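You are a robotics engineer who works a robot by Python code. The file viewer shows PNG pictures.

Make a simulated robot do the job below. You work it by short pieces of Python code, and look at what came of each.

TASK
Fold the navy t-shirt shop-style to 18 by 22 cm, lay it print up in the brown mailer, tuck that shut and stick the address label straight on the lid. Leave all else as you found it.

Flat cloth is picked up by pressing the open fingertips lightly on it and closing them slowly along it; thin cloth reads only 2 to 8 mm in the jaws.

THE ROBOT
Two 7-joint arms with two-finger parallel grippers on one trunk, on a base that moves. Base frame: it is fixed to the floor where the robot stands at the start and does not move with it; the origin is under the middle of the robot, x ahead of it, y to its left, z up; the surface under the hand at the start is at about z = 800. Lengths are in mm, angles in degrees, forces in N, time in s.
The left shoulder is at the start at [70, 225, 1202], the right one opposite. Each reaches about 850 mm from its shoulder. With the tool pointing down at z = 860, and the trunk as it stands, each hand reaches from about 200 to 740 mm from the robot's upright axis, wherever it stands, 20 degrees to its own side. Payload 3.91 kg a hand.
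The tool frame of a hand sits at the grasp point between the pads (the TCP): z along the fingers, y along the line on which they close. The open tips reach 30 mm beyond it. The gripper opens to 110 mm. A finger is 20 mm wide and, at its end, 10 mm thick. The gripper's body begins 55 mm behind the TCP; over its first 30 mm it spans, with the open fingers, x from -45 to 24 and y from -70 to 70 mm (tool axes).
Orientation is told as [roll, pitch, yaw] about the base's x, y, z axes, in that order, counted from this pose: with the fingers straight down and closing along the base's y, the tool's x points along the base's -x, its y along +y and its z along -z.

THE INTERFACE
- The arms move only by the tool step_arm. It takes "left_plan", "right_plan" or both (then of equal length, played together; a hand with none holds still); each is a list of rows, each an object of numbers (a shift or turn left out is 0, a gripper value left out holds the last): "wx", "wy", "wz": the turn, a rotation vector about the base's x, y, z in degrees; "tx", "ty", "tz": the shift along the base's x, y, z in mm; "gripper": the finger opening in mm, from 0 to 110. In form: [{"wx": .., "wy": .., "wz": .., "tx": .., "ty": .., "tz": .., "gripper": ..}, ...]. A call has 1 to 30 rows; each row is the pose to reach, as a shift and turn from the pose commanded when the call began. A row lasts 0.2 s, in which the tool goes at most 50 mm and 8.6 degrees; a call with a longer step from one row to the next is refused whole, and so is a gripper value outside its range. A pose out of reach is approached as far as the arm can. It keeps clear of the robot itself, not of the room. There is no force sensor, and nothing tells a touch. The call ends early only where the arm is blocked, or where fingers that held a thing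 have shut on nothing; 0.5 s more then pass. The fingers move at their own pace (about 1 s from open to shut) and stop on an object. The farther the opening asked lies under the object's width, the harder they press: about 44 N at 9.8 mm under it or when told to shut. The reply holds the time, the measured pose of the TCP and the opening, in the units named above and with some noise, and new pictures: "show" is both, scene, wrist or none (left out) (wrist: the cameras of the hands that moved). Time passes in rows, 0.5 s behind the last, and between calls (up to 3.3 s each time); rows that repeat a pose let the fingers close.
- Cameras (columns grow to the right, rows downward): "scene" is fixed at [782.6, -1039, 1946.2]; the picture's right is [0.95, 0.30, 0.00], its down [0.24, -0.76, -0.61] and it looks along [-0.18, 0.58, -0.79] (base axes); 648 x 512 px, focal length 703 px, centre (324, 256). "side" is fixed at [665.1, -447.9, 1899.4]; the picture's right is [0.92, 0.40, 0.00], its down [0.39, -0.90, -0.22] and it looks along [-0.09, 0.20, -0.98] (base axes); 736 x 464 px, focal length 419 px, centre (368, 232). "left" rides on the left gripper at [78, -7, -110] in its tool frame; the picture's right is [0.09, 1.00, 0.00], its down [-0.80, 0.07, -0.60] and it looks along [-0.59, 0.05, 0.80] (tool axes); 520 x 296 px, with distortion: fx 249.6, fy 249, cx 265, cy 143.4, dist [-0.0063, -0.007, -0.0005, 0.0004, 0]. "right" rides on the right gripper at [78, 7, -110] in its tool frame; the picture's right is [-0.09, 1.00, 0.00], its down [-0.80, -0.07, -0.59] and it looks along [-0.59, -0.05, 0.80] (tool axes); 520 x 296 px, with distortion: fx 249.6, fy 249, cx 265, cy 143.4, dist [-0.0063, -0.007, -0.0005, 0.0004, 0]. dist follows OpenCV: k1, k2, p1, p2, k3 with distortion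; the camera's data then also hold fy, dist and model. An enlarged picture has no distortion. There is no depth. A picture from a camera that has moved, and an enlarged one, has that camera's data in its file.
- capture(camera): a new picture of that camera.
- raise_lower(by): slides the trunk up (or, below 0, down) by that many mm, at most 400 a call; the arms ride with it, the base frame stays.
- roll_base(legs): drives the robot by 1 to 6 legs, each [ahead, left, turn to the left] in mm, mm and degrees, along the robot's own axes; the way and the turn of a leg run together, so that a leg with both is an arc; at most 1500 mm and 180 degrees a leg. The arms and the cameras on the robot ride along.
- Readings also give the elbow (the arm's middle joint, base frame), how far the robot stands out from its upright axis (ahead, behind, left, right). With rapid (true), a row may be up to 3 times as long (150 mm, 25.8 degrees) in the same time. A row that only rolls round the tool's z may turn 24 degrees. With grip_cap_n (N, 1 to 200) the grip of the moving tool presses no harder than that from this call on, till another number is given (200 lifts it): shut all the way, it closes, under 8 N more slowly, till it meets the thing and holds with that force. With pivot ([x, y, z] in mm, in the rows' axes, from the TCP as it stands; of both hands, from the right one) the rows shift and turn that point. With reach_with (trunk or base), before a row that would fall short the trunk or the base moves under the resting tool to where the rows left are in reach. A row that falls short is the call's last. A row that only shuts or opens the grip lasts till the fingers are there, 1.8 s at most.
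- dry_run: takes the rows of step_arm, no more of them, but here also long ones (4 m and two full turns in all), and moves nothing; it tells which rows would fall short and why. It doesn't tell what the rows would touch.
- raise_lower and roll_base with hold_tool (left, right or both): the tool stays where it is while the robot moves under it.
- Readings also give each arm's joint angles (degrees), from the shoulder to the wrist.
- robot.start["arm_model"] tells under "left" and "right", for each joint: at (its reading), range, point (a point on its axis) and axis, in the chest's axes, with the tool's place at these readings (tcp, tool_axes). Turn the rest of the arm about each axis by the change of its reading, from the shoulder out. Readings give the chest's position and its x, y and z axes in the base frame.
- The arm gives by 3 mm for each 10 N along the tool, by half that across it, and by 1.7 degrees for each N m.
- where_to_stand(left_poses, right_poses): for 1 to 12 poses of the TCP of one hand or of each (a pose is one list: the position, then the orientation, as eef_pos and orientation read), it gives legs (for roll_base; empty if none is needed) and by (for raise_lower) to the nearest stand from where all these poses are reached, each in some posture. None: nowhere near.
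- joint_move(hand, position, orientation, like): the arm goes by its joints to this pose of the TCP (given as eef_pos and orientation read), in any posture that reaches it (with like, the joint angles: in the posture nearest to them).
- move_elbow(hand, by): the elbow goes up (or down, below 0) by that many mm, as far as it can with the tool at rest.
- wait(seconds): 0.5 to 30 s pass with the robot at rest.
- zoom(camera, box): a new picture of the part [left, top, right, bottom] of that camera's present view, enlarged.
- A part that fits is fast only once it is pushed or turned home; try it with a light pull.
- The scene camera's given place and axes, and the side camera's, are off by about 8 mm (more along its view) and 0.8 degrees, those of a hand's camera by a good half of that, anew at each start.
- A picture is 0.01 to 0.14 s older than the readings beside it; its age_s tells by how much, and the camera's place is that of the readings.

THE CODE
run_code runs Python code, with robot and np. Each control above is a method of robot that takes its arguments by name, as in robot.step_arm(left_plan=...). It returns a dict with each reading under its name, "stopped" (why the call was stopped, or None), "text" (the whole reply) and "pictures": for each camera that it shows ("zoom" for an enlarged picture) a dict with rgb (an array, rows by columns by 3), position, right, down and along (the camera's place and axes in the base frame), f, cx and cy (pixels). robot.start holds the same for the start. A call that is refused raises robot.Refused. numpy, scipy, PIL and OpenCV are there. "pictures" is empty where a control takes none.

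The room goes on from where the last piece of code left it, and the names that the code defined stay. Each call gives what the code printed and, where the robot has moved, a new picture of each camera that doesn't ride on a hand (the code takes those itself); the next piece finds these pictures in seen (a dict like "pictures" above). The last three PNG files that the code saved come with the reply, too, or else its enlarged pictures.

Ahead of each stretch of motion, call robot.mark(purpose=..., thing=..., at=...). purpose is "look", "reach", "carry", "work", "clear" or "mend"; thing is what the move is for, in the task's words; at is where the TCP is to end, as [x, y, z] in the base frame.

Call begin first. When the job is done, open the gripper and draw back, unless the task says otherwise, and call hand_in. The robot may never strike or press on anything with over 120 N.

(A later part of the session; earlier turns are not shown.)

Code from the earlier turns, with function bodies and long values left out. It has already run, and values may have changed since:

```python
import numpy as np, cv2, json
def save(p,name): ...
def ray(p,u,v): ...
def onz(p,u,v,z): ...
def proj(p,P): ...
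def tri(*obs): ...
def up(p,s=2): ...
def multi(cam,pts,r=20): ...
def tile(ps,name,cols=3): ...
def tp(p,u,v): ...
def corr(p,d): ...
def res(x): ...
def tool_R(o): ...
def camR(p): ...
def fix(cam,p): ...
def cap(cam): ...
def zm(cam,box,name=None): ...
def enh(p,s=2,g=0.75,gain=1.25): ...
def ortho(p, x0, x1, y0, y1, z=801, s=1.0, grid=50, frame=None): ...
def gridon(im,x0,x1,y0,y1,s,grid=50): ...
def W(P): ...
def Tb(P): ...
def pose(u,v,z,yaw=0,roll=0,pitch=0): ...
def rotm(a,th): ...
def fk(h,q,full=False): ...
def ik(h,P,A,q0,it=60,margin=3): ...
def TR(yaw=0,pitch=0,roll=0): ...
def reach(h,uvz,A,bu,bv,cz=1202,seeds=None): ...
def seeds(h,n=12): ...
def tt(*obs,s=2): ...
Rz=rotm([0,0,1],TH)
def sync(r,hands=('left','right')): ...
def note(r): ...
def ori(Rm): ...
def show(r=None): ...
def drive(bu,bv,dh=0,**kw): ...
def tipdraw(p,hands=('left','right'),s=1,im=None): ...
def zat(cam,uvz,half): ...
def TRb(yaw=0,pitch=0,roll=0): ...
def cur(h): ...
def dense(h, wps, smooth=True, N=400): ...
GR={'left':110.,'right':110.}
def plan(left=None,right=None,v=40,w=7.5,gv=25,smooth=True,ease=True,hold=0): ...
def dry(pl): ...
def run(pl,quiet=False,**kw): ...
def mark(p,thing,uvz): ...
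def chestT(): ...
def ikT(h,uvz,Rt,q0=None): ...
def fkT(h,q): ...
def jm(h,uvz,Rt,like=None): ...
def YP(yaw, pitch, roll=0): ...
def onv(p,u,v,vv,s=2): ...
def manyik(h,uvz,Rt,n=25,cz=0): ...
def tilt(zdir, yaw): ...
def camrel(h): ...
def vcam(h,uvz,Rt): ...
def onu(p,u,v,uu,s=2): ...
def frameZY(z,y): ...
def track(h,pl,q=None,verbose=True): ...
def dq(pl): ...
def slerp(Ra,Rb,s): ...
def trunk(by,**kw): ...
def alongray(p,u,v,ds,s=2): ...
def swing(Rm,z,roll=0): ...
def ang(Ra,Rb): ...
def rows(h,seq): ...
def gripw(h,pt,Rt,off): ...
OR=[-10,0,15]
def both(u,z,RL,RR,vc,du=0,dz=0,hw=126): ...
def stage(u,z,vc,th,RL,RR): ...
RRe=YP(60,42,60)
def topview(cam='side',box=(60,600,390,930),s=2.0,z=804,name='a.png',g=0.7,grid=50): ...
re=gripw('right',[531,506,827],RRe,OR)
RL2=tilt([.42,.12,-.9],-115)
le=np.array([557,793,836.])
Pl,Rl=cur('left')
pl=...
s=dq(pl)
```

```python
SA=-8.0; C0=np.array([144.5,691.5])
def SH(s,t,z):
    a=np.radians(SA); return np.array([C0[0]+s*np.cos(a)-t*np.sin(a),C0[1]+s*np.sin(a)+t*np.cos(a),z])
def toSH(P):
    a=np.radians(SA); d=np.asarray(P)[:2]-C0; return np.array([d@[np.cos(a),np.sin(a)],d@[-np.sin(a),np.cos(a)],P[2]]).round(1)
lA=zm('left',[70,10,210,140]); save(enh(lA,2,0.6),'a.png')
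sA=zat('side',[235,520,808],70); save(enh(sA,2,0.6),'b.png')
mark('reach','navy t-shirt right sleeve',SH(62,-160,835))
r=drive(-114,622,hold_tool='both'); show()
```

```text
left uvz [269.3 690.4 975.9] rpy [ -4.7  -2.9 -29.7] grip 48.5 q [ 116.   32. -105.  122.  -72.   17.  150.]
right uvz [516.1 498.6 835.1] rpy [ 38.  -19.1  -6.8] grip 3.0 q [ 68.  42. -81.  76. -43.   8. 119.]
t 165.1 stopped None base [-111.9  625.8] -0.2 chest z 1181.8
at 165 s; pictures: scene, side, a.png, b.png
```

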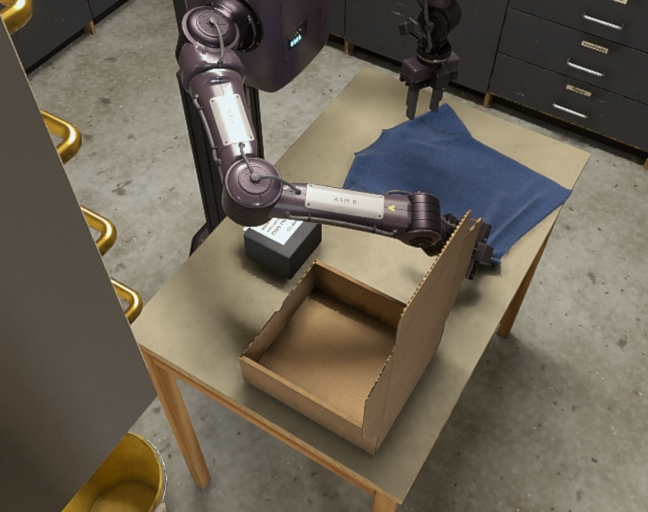

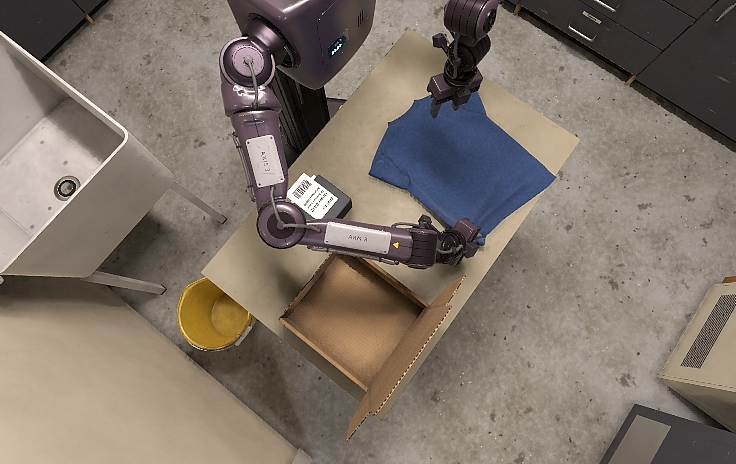

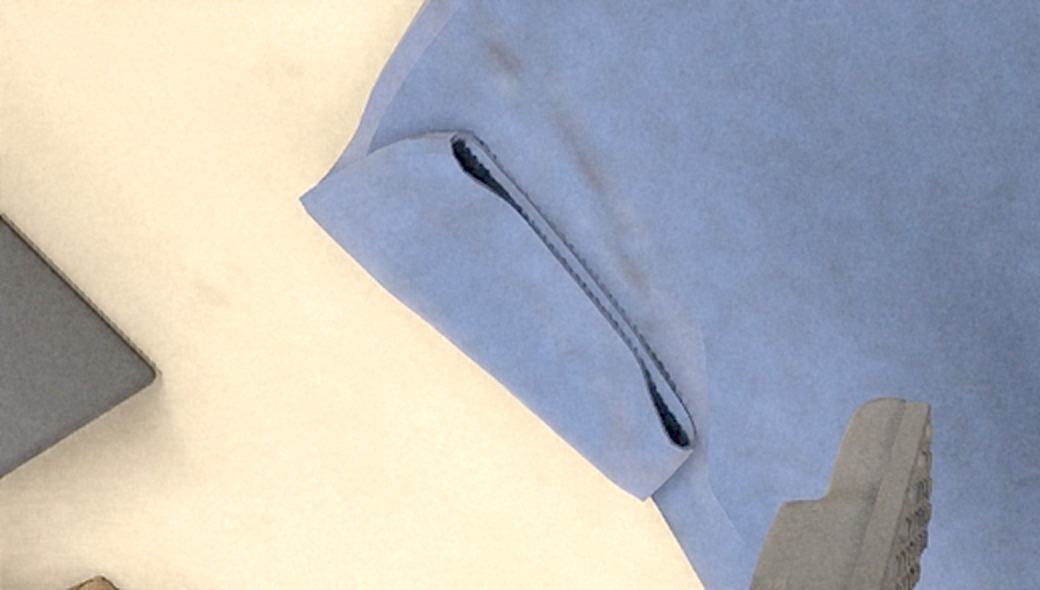

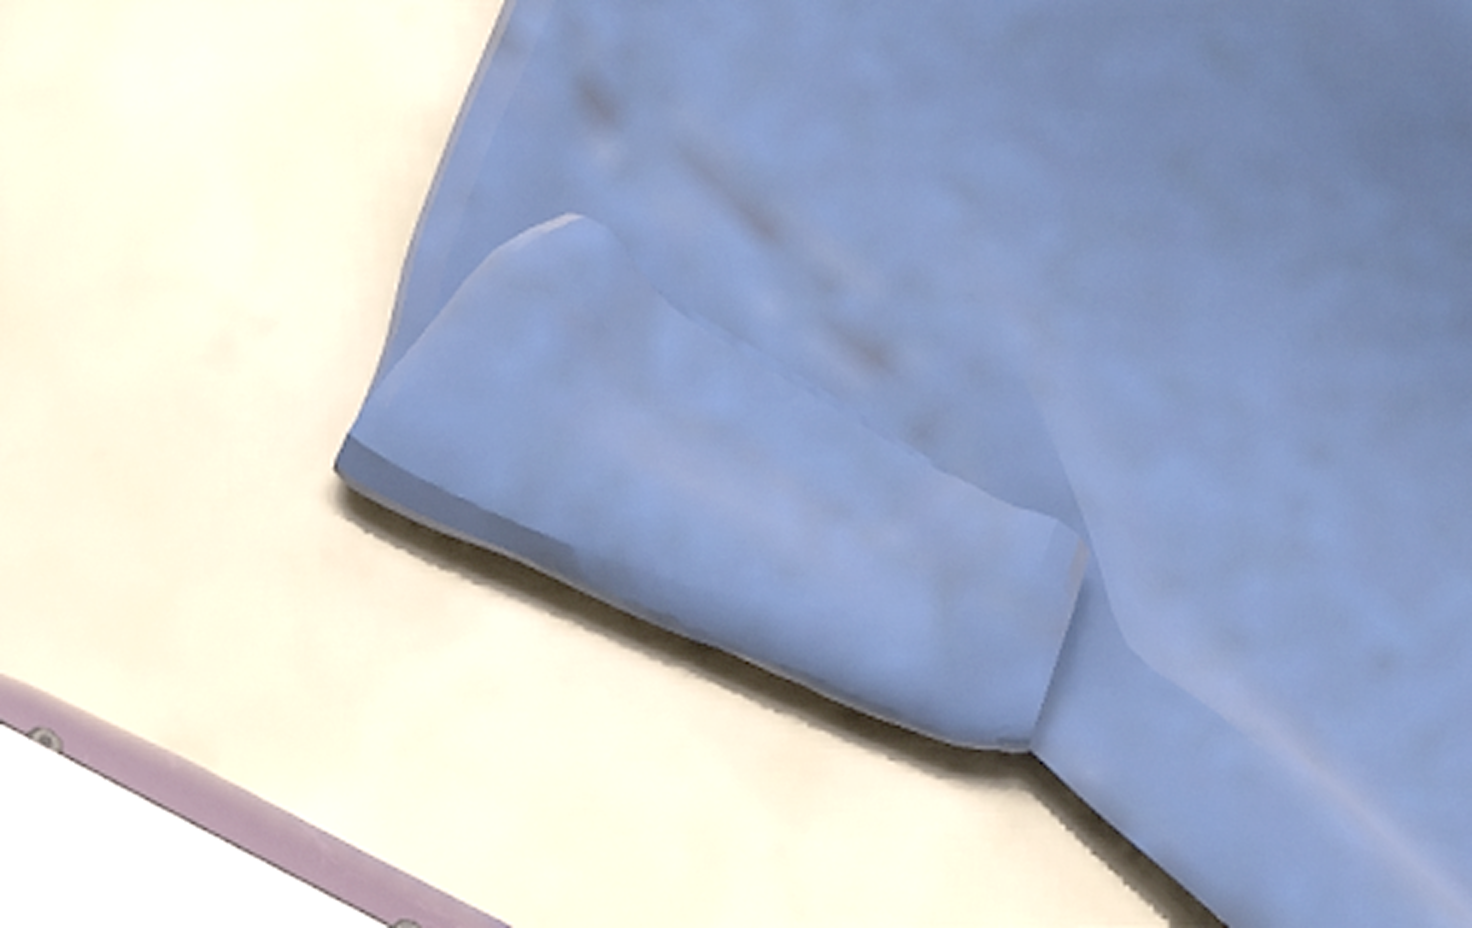

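```python
for n,p,q in [('cuff top',(456,134),(578,215)),('cuff top up',(451,146),(603,224)),('cuff low',(692,447),(1086,545)),('fold corner',(300,201),(335,466)),('armpit',(645,500),(1030,750)),('mark',(503,58),(596,98))]:
    X,e=tt((lA,*p),(sA,*q)); print(n,X,toSH(X),e)
for yaw in (-8,-98,-188):
    print(yaw,ikT('left',[202,535,836],TR(yaw)),ikT('left',SH(103,52,845),TR(yaw)))
```

```text
cuff top [193.7 535.8 813.2] [  70.4 -147.3  813.2] [0.7, 0.7]
cuff top up [196.8 535.5 816.6] [  73.5 -147.2  816.6] [0.8, 0.8]
cuff low [286.7 538.9 816.7] [ 162.1 -131.3  816.7] [1.1, 1.1]
fold corner [189.  482.3 811.4] [  73.2 -201.   811.4] [1.3, 1.3]
armpit [298.3 509.6 811.6] [ 177.6 -158.7  811.6] [1.0, 1.0]
mark [184.  554.9 806.7] [  58.1 -129.8  806.7] [1.7, 1.7]
-8 (array([ 78.19,   0.44, -95.94,  94.32, -81.  ,  -8.61, 169.  ]), np.float64(32.48795311075085)) (array([ 100.95,   30.26, -117.18,  118.8 ,  -66.62,   -1.82,  167.75]), np.float64(0.045465063532093945))
-98 (array([ 103.58,  -10.19, -116.37,  101.59,  -59.32,    7.54,  102.56]), np.float64(0.3448872602857974)) (array([ 107.45,   26.89, -124.53,  119.59,  -59.7 ,    1.17,   80.11]), np.float64(0.016406669025025414))
-188 (array([ 112.59,  -14.94, -123.13,  103.2 ,  -47.64,   13.14,   18.42]), np.float64(0.01766501944352516)) (array([ 114.68,   21.68, -132.78,  120.55,  -50.84,    4.43,   -6.45]), np.float64(0.423044855809662))
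at 165 s; pictures: none, as the robot has not moved
```

```python
def tipw(pt,Rt): return np.array(pt,float)-30*Rt[:,2]
RA=tilt([0,-.17,-1],-183)
G=tipw([207,526,808.5],RA)
pl=plan(left=[([225,590,920],tilt([0,-.15,-1],-130),38),(G+[0,3,35],RA,34),(G,RA,34)],v=30,w=8.3); s=dq(pl); print(s)
if 'every' in s:
    mark('reach','navy t-shirt right cuff',G); run(pl)
    save(enh(zm('left',[170,30,370,190]),2,0.6),'a.png'); save(enh(zat('scene',[215,520,815],50),2,0.6),'b.png'); save(enh(zat('side',[215,520,815],50),2,0.6),'c.png')
```

```text
21: every row is in reach
left uvz [207.9 530.9 837.7] rpy [  9.7   0.4 176.9] grip 33.6 q [ 110.   -6. -123.  109.  -42.    5.   20.]
right uvz [516.7 498.5 834.7] rpy [ 38.  -19.1  -6.8] grip 3.0 q [ 68.  42. -81.  75. -43.   8. 119.]
t 169.7 stopped None base [-111.9  625.9] -0.2 chest z 1182.7
at 170 s; pictures: scene, side, a.png, b.png, c.png
```

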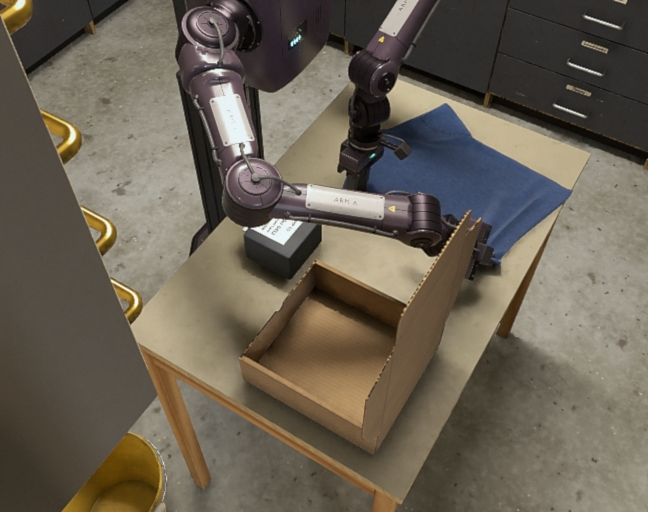

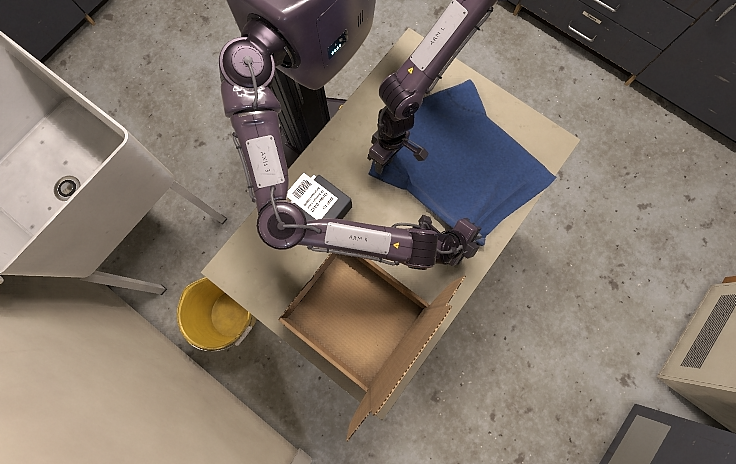

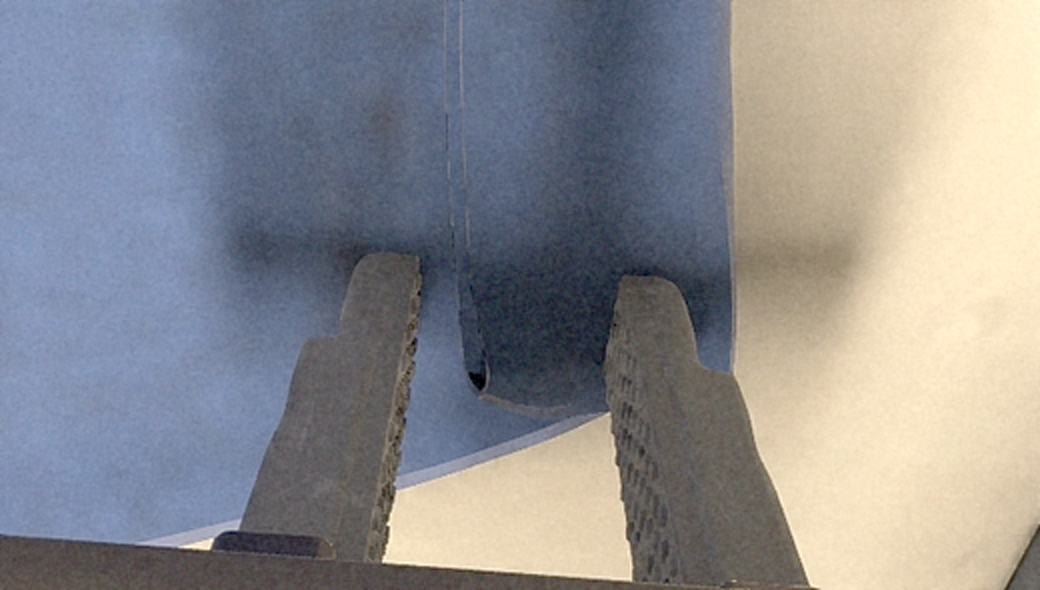

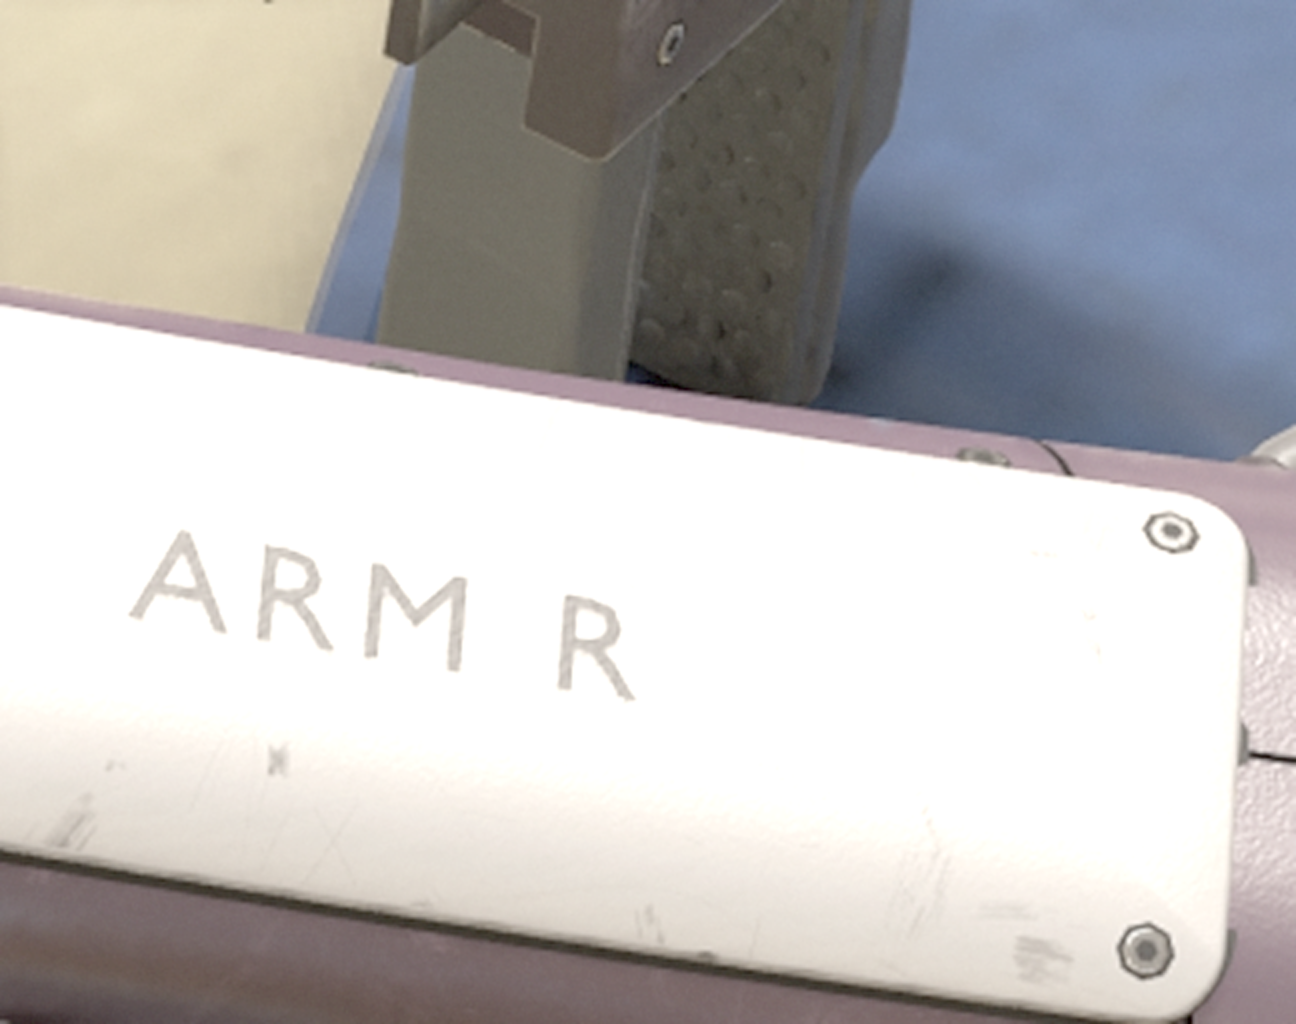

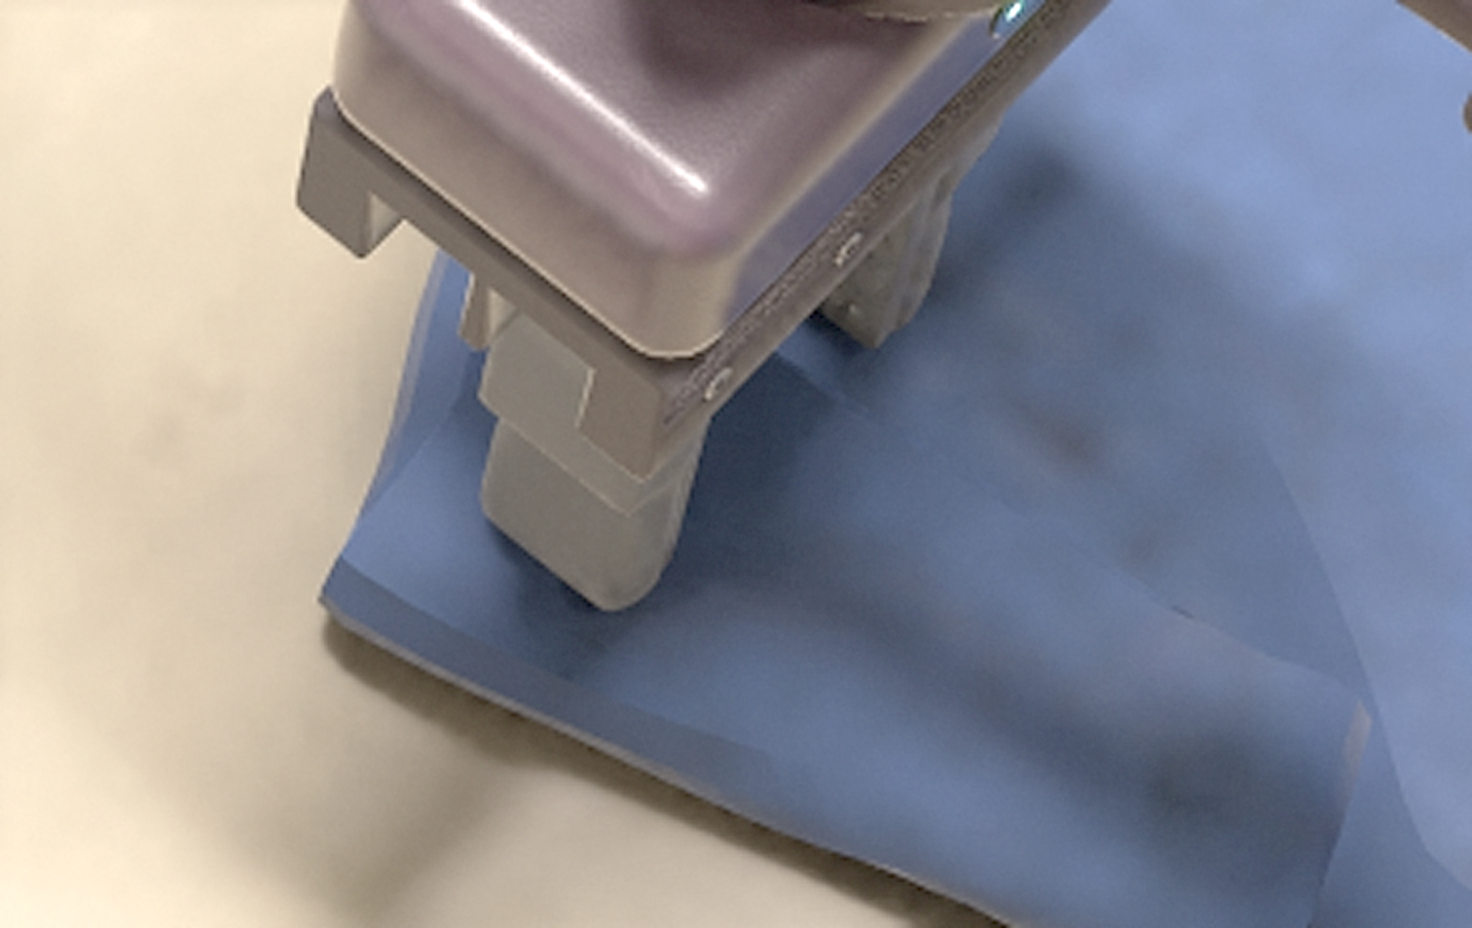

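```python
def seq(h,items): # explicit rows: (uvz,R,grip)
    P,Rm=cur(h); g=GR[h]; out=[]
    for it in items:
        it=list(it)+[None]*(3-len(it))
        if it[0] is not None: P=np.array(it[0],float)
        if it[1] is not None: Rm=it[1]
        if it[2] is not None: g=float(it[2])
        out.append((W(P),Rz@Rm,g))
    return out
P,_=cur('left')
run({'left':seq('left',[(P+[0,0.5,-0.5],None,28),(P+[0,1,-1],None,21),(P+[0,2,-1.5],None,14),(P+[0,2.5,-2],None,0),(None,),(None,)])})
save(enh(zm('left',[170,30,370,190]),2,0.6),'a.png')
mark('work','navy t-shirt: fold the right side in',SH(103,45,850))
run(plan(left=[(P+[3,8,38],)],v=20))
save(enh(zm('left',[150,0,420,190]),2,0.6),'b.png'); save(enh(zat('side',[225,520,825],60),2,0.6),'c.png')
```

```text
left uvz [207.7 533.5 835.9] rpy [  9.7   0.3 176.9] grip 3.0 q [ 110.   -6. -123.  109.  -42.    4.   20.]
right uvz [516.7 498.3 834.6] rpy [ 38.1 -19.1  -6.8] grip 3.0 q [ 68.  42. -81.  75. -43.   8. 119.]
t 172.7 stopped None base [-111.9  625.9] -0.2 chest z 1182.7
left uvz [209.9 538.9 875.8] rpy [  9.7   0.3 176.9] grip 3.0 q [ 115.   -2. -119.  112.  -44.    8.   21.]
right uvz [516.7 498.3 834.6] rpy [ 38.1 -19.1  -6.8] grip 3.0 q [ 68.  42. -81.  75. -43.   8. 119.]
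t 173.8 stopped None base [-111.9  625.9] -0.2 chest z 1182.7
at 174 s; pictures: scene, side, a.png, b.png, c.png
```

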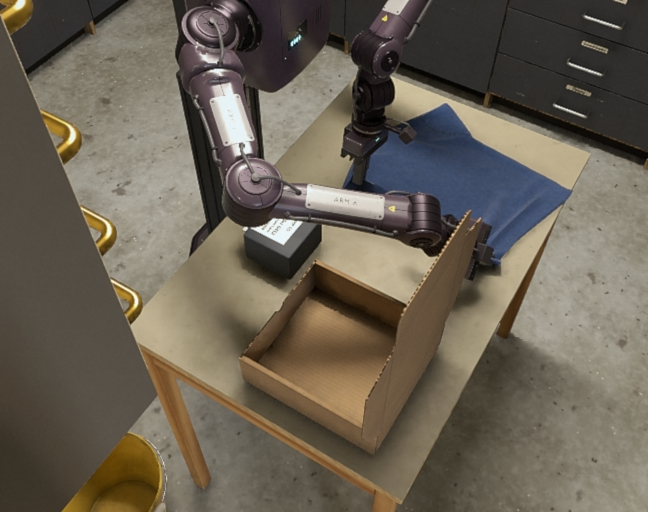

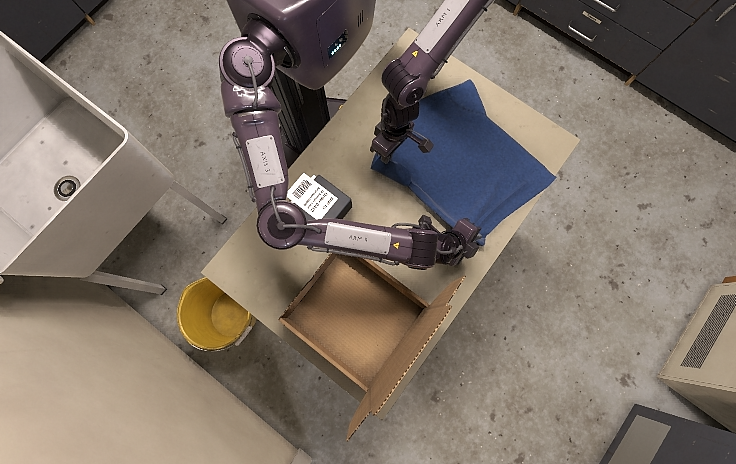

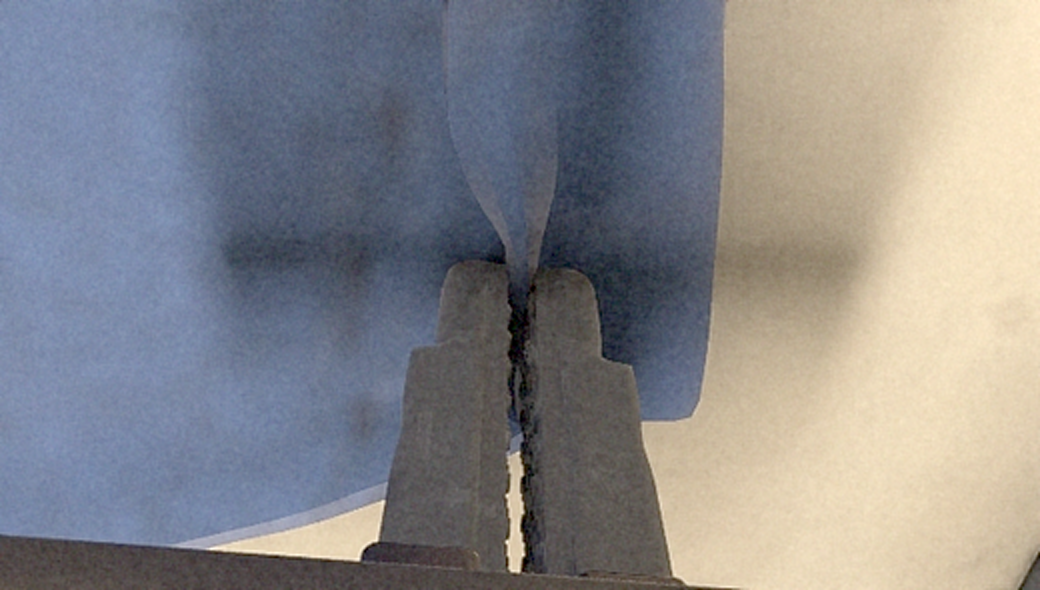

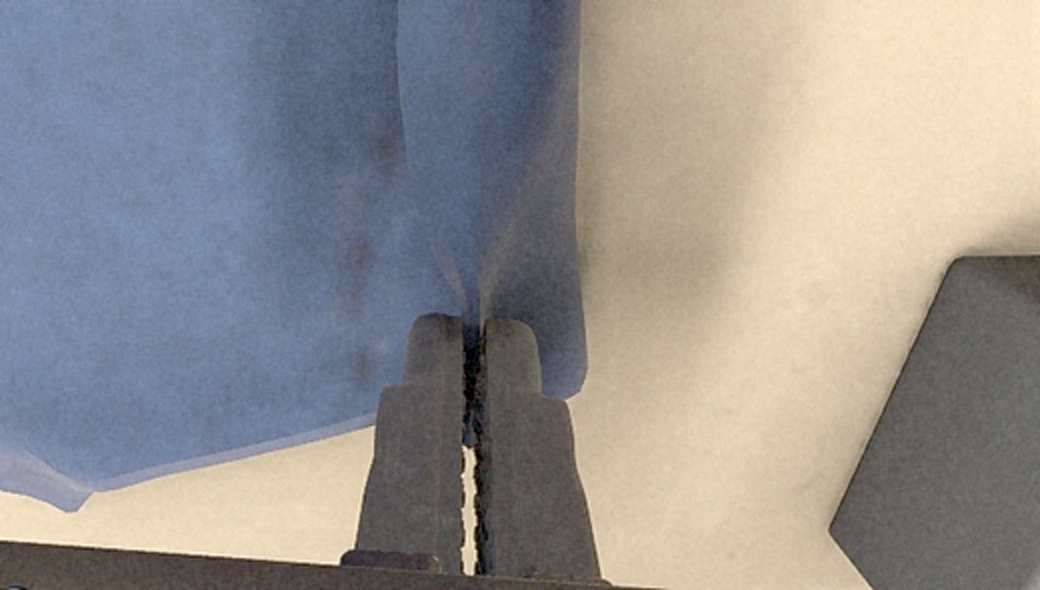

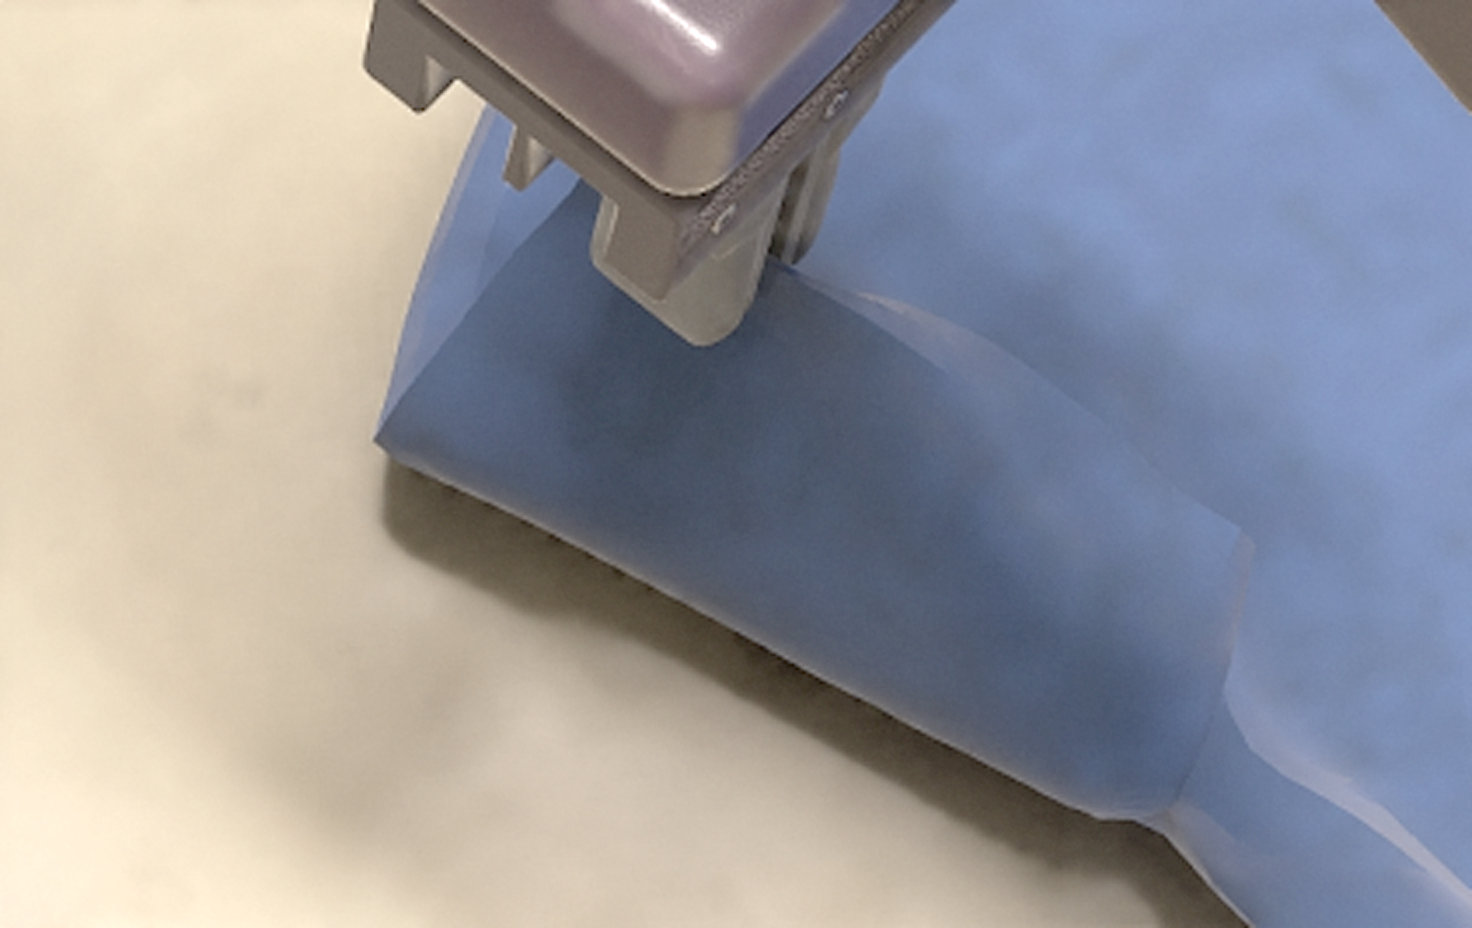

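```python
Pl,Rl=cur('left'); Pr,Rr=cur('right')
RLf=tilt([0,-.35,-1],-220); RRf=rotm([0,0,1],-3)@rotm([1,0,0],-58)@Rr; print(RRf.round(2))
def lw(s,t,z,f): R=slerp(Rl,RLf,f); return (tipw(SH(s,t,z),R),R)
def rw(s,t,z,f): R=slerp(Rr,RRf,f); return (tipw(SH(s,t,z),R),R)
pl=plan(left=[lw(96,-122,888,.35),lw(105,-70,912,.7),lw(110,-8,888,.9),lw(112,32,824,1)],right=[rw(407,-116,828,.15),rw(411,-96,843,.45),rw(412,-74,838,.8),rw(412,-60,818,1)],v=22,w=6); s=dq(pl); print(s)
if 'every' in s:
    mark('work','navy t-shirt: fold the right side in',lw(112,32,824,1)[0]); run(pl)
def shview(cam='side',box=(-30,470,-200,280),s=2.1,z=808,name='a.png',lines=(-90,0,90)):
    global W
    W0=W
    def WS(P):
        P=np.asarray(P,float); a=np.radians(SA)
        return W0(np.stack([C0[0]+P[...,0]*np.cos(a)-P[...,1]*np.sin(a),C0[1]+P[...,0]*np.sin(a)+P[...,1]*np.cos(a),P[...,2]],-1))
    W=WS
    try: acc=topview(cam,box,s,z,None)
    finally: W=W0
    im=gridon(enh(np.clip(acc,0,255),1,0.7,1.2),*box,s,50)
    for t in lines: c=int(round((box[3]-t)*s)); cv2.line(im,(c,0),(c,im.shape[0]),(255,0,0),1)
    if name: save(im,name)
    return acc
_=shview(); save(np.vstack([enh(cap('right'),2,0.7),enh(cap('left'),2,0.7)]),'b.png'); save(enh(zat('scene',[360,620,820],200),2,0.7),'c.png')
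```

```text
[[-0.95 -0.06  0.31]
 [-0.17  0.92 -0.34]
 [-0.27 -0.38 -0.89]]
14: every row is in reach
left uvz [260.4 716.9 852.5] rpy [ 14.9  12.4 141.7] grip 3.0 q [ 105.   44. -125.  124.  -45.    1.  -55.]
right uvz [536.2 584.4 844.5] rpy [-23.  -15.6   9.9] grip 3.0 q [  83.  -12. -103.   28.  -78.  -21.  126.]
t 178.1 stopped None base [-111.9  625.9] -0.2 chest z 1183.2
at 178 s; pictures: scene, side, a.png, b.png, c.png
```

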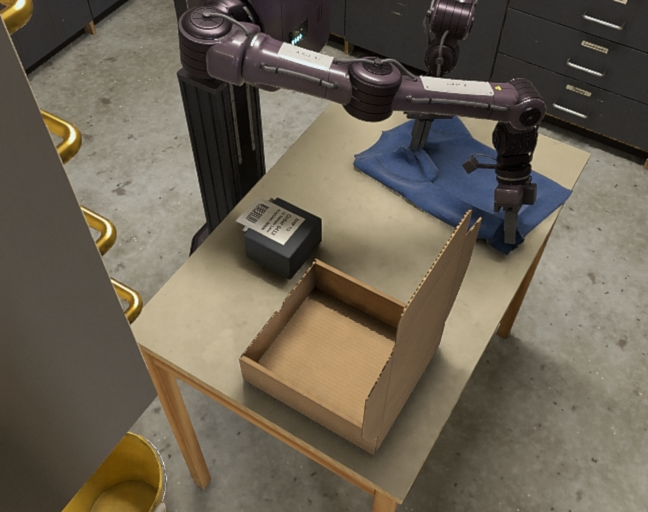

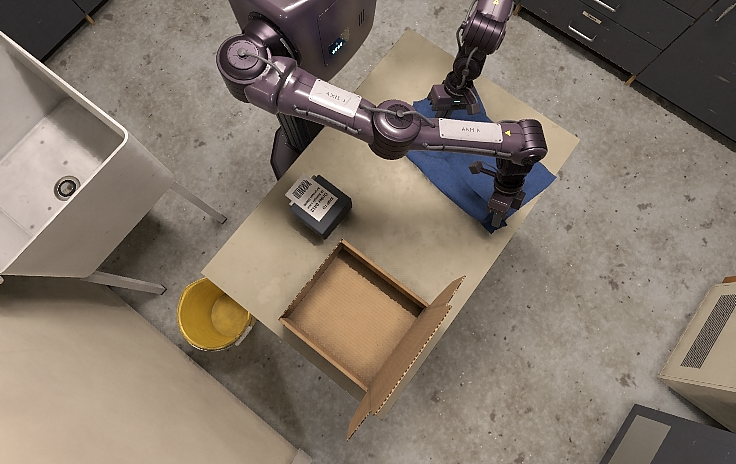

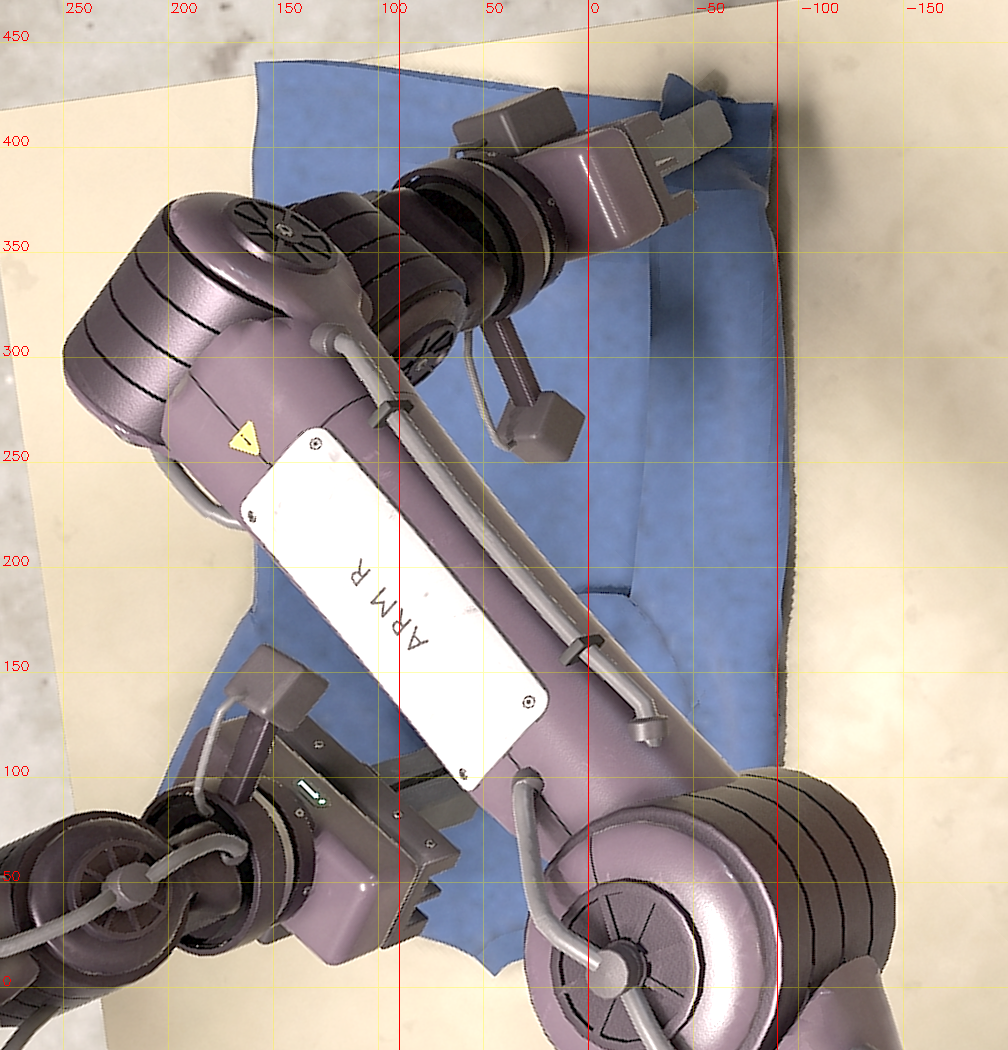

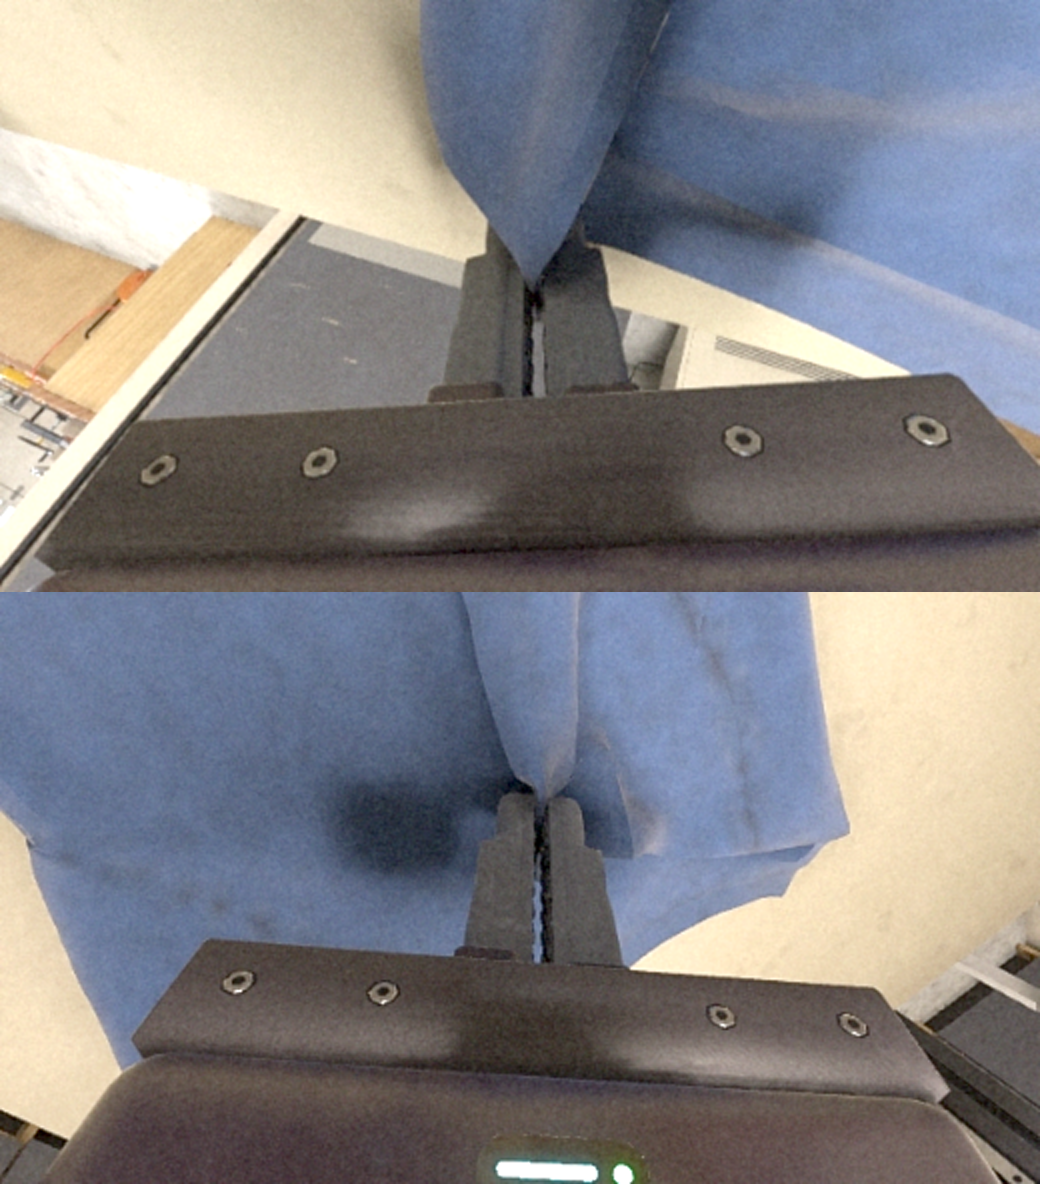

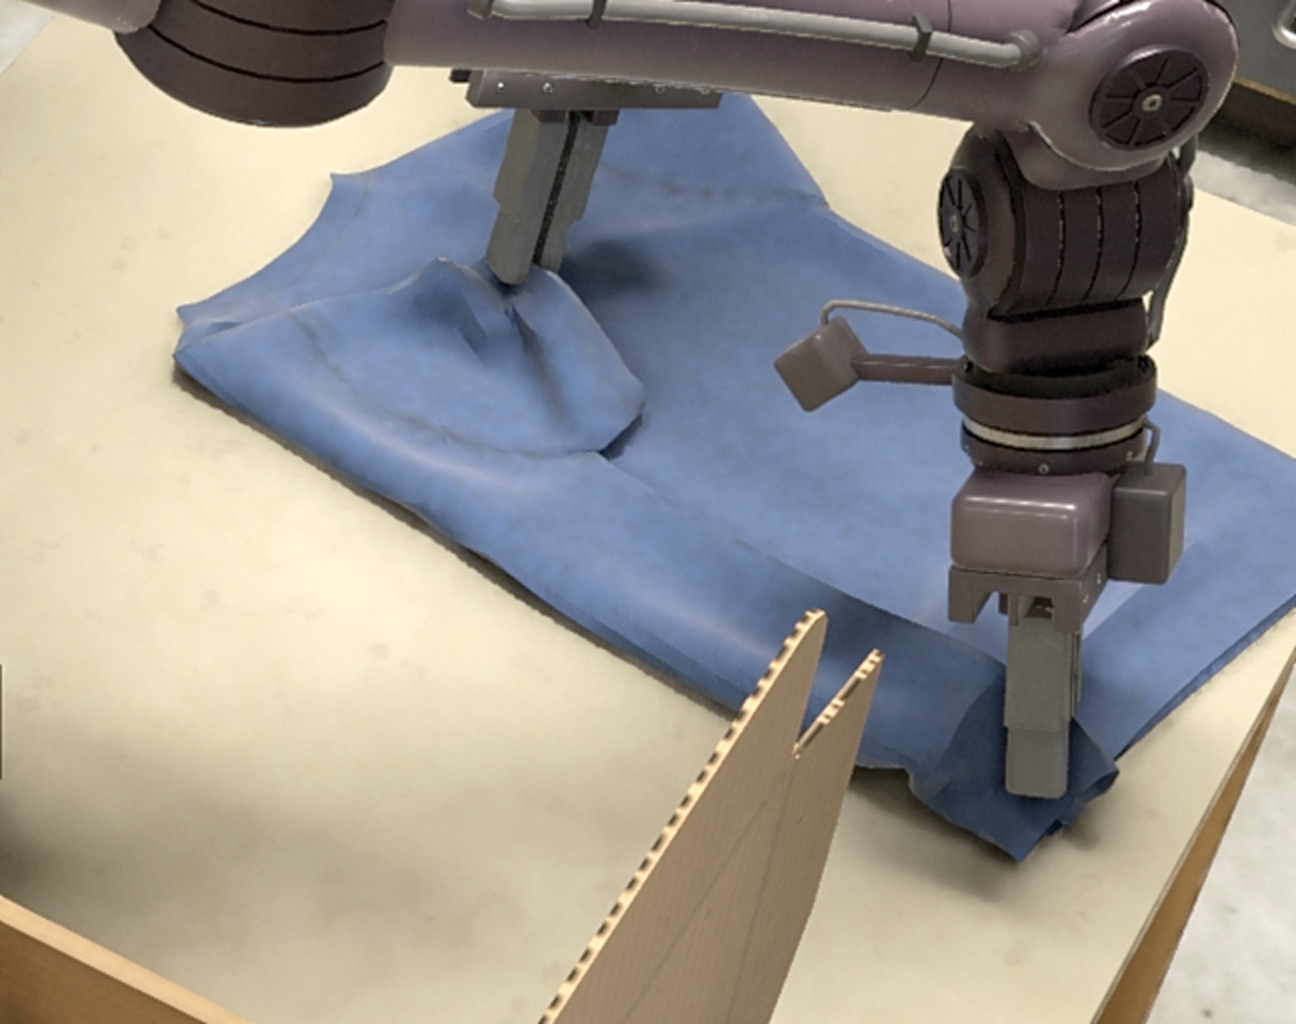

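```python
import inspect
show()
```

```text
left uvz [260.4 716.9 852.5] rpy [ 14.9  12.4 141.7] grip 3.0 q [ 105.   44. -125.  124.  -45.    1.  -55.]
right uvz [536.2 584.4 844.5] rpy [-23.  -15.6   9.9] grip 3.0 q [  83.  -12. -103.   28.  -78.  -21.  126.]
t 178.1 stopped None base [-111.9  625.9] -0.2 chest z 1183.2
at 178 s; pictures: none, as the robot has not moved
```

```python
shview('side',box=(-30,470,-200,280),s=2.1,z=812,name='a.png')
shview('scene',box=(-30,470,-200,280),s=2.1,z=812,name='b.png')
l=cap('left'); r=cap('right')
save(np.vstack([enh(l,2,0.7,1.2),enh(r,2,0.7,1.2)]),'c.png')
```

```text
at 178 s; pictures: a.png, b.png, c.png
```

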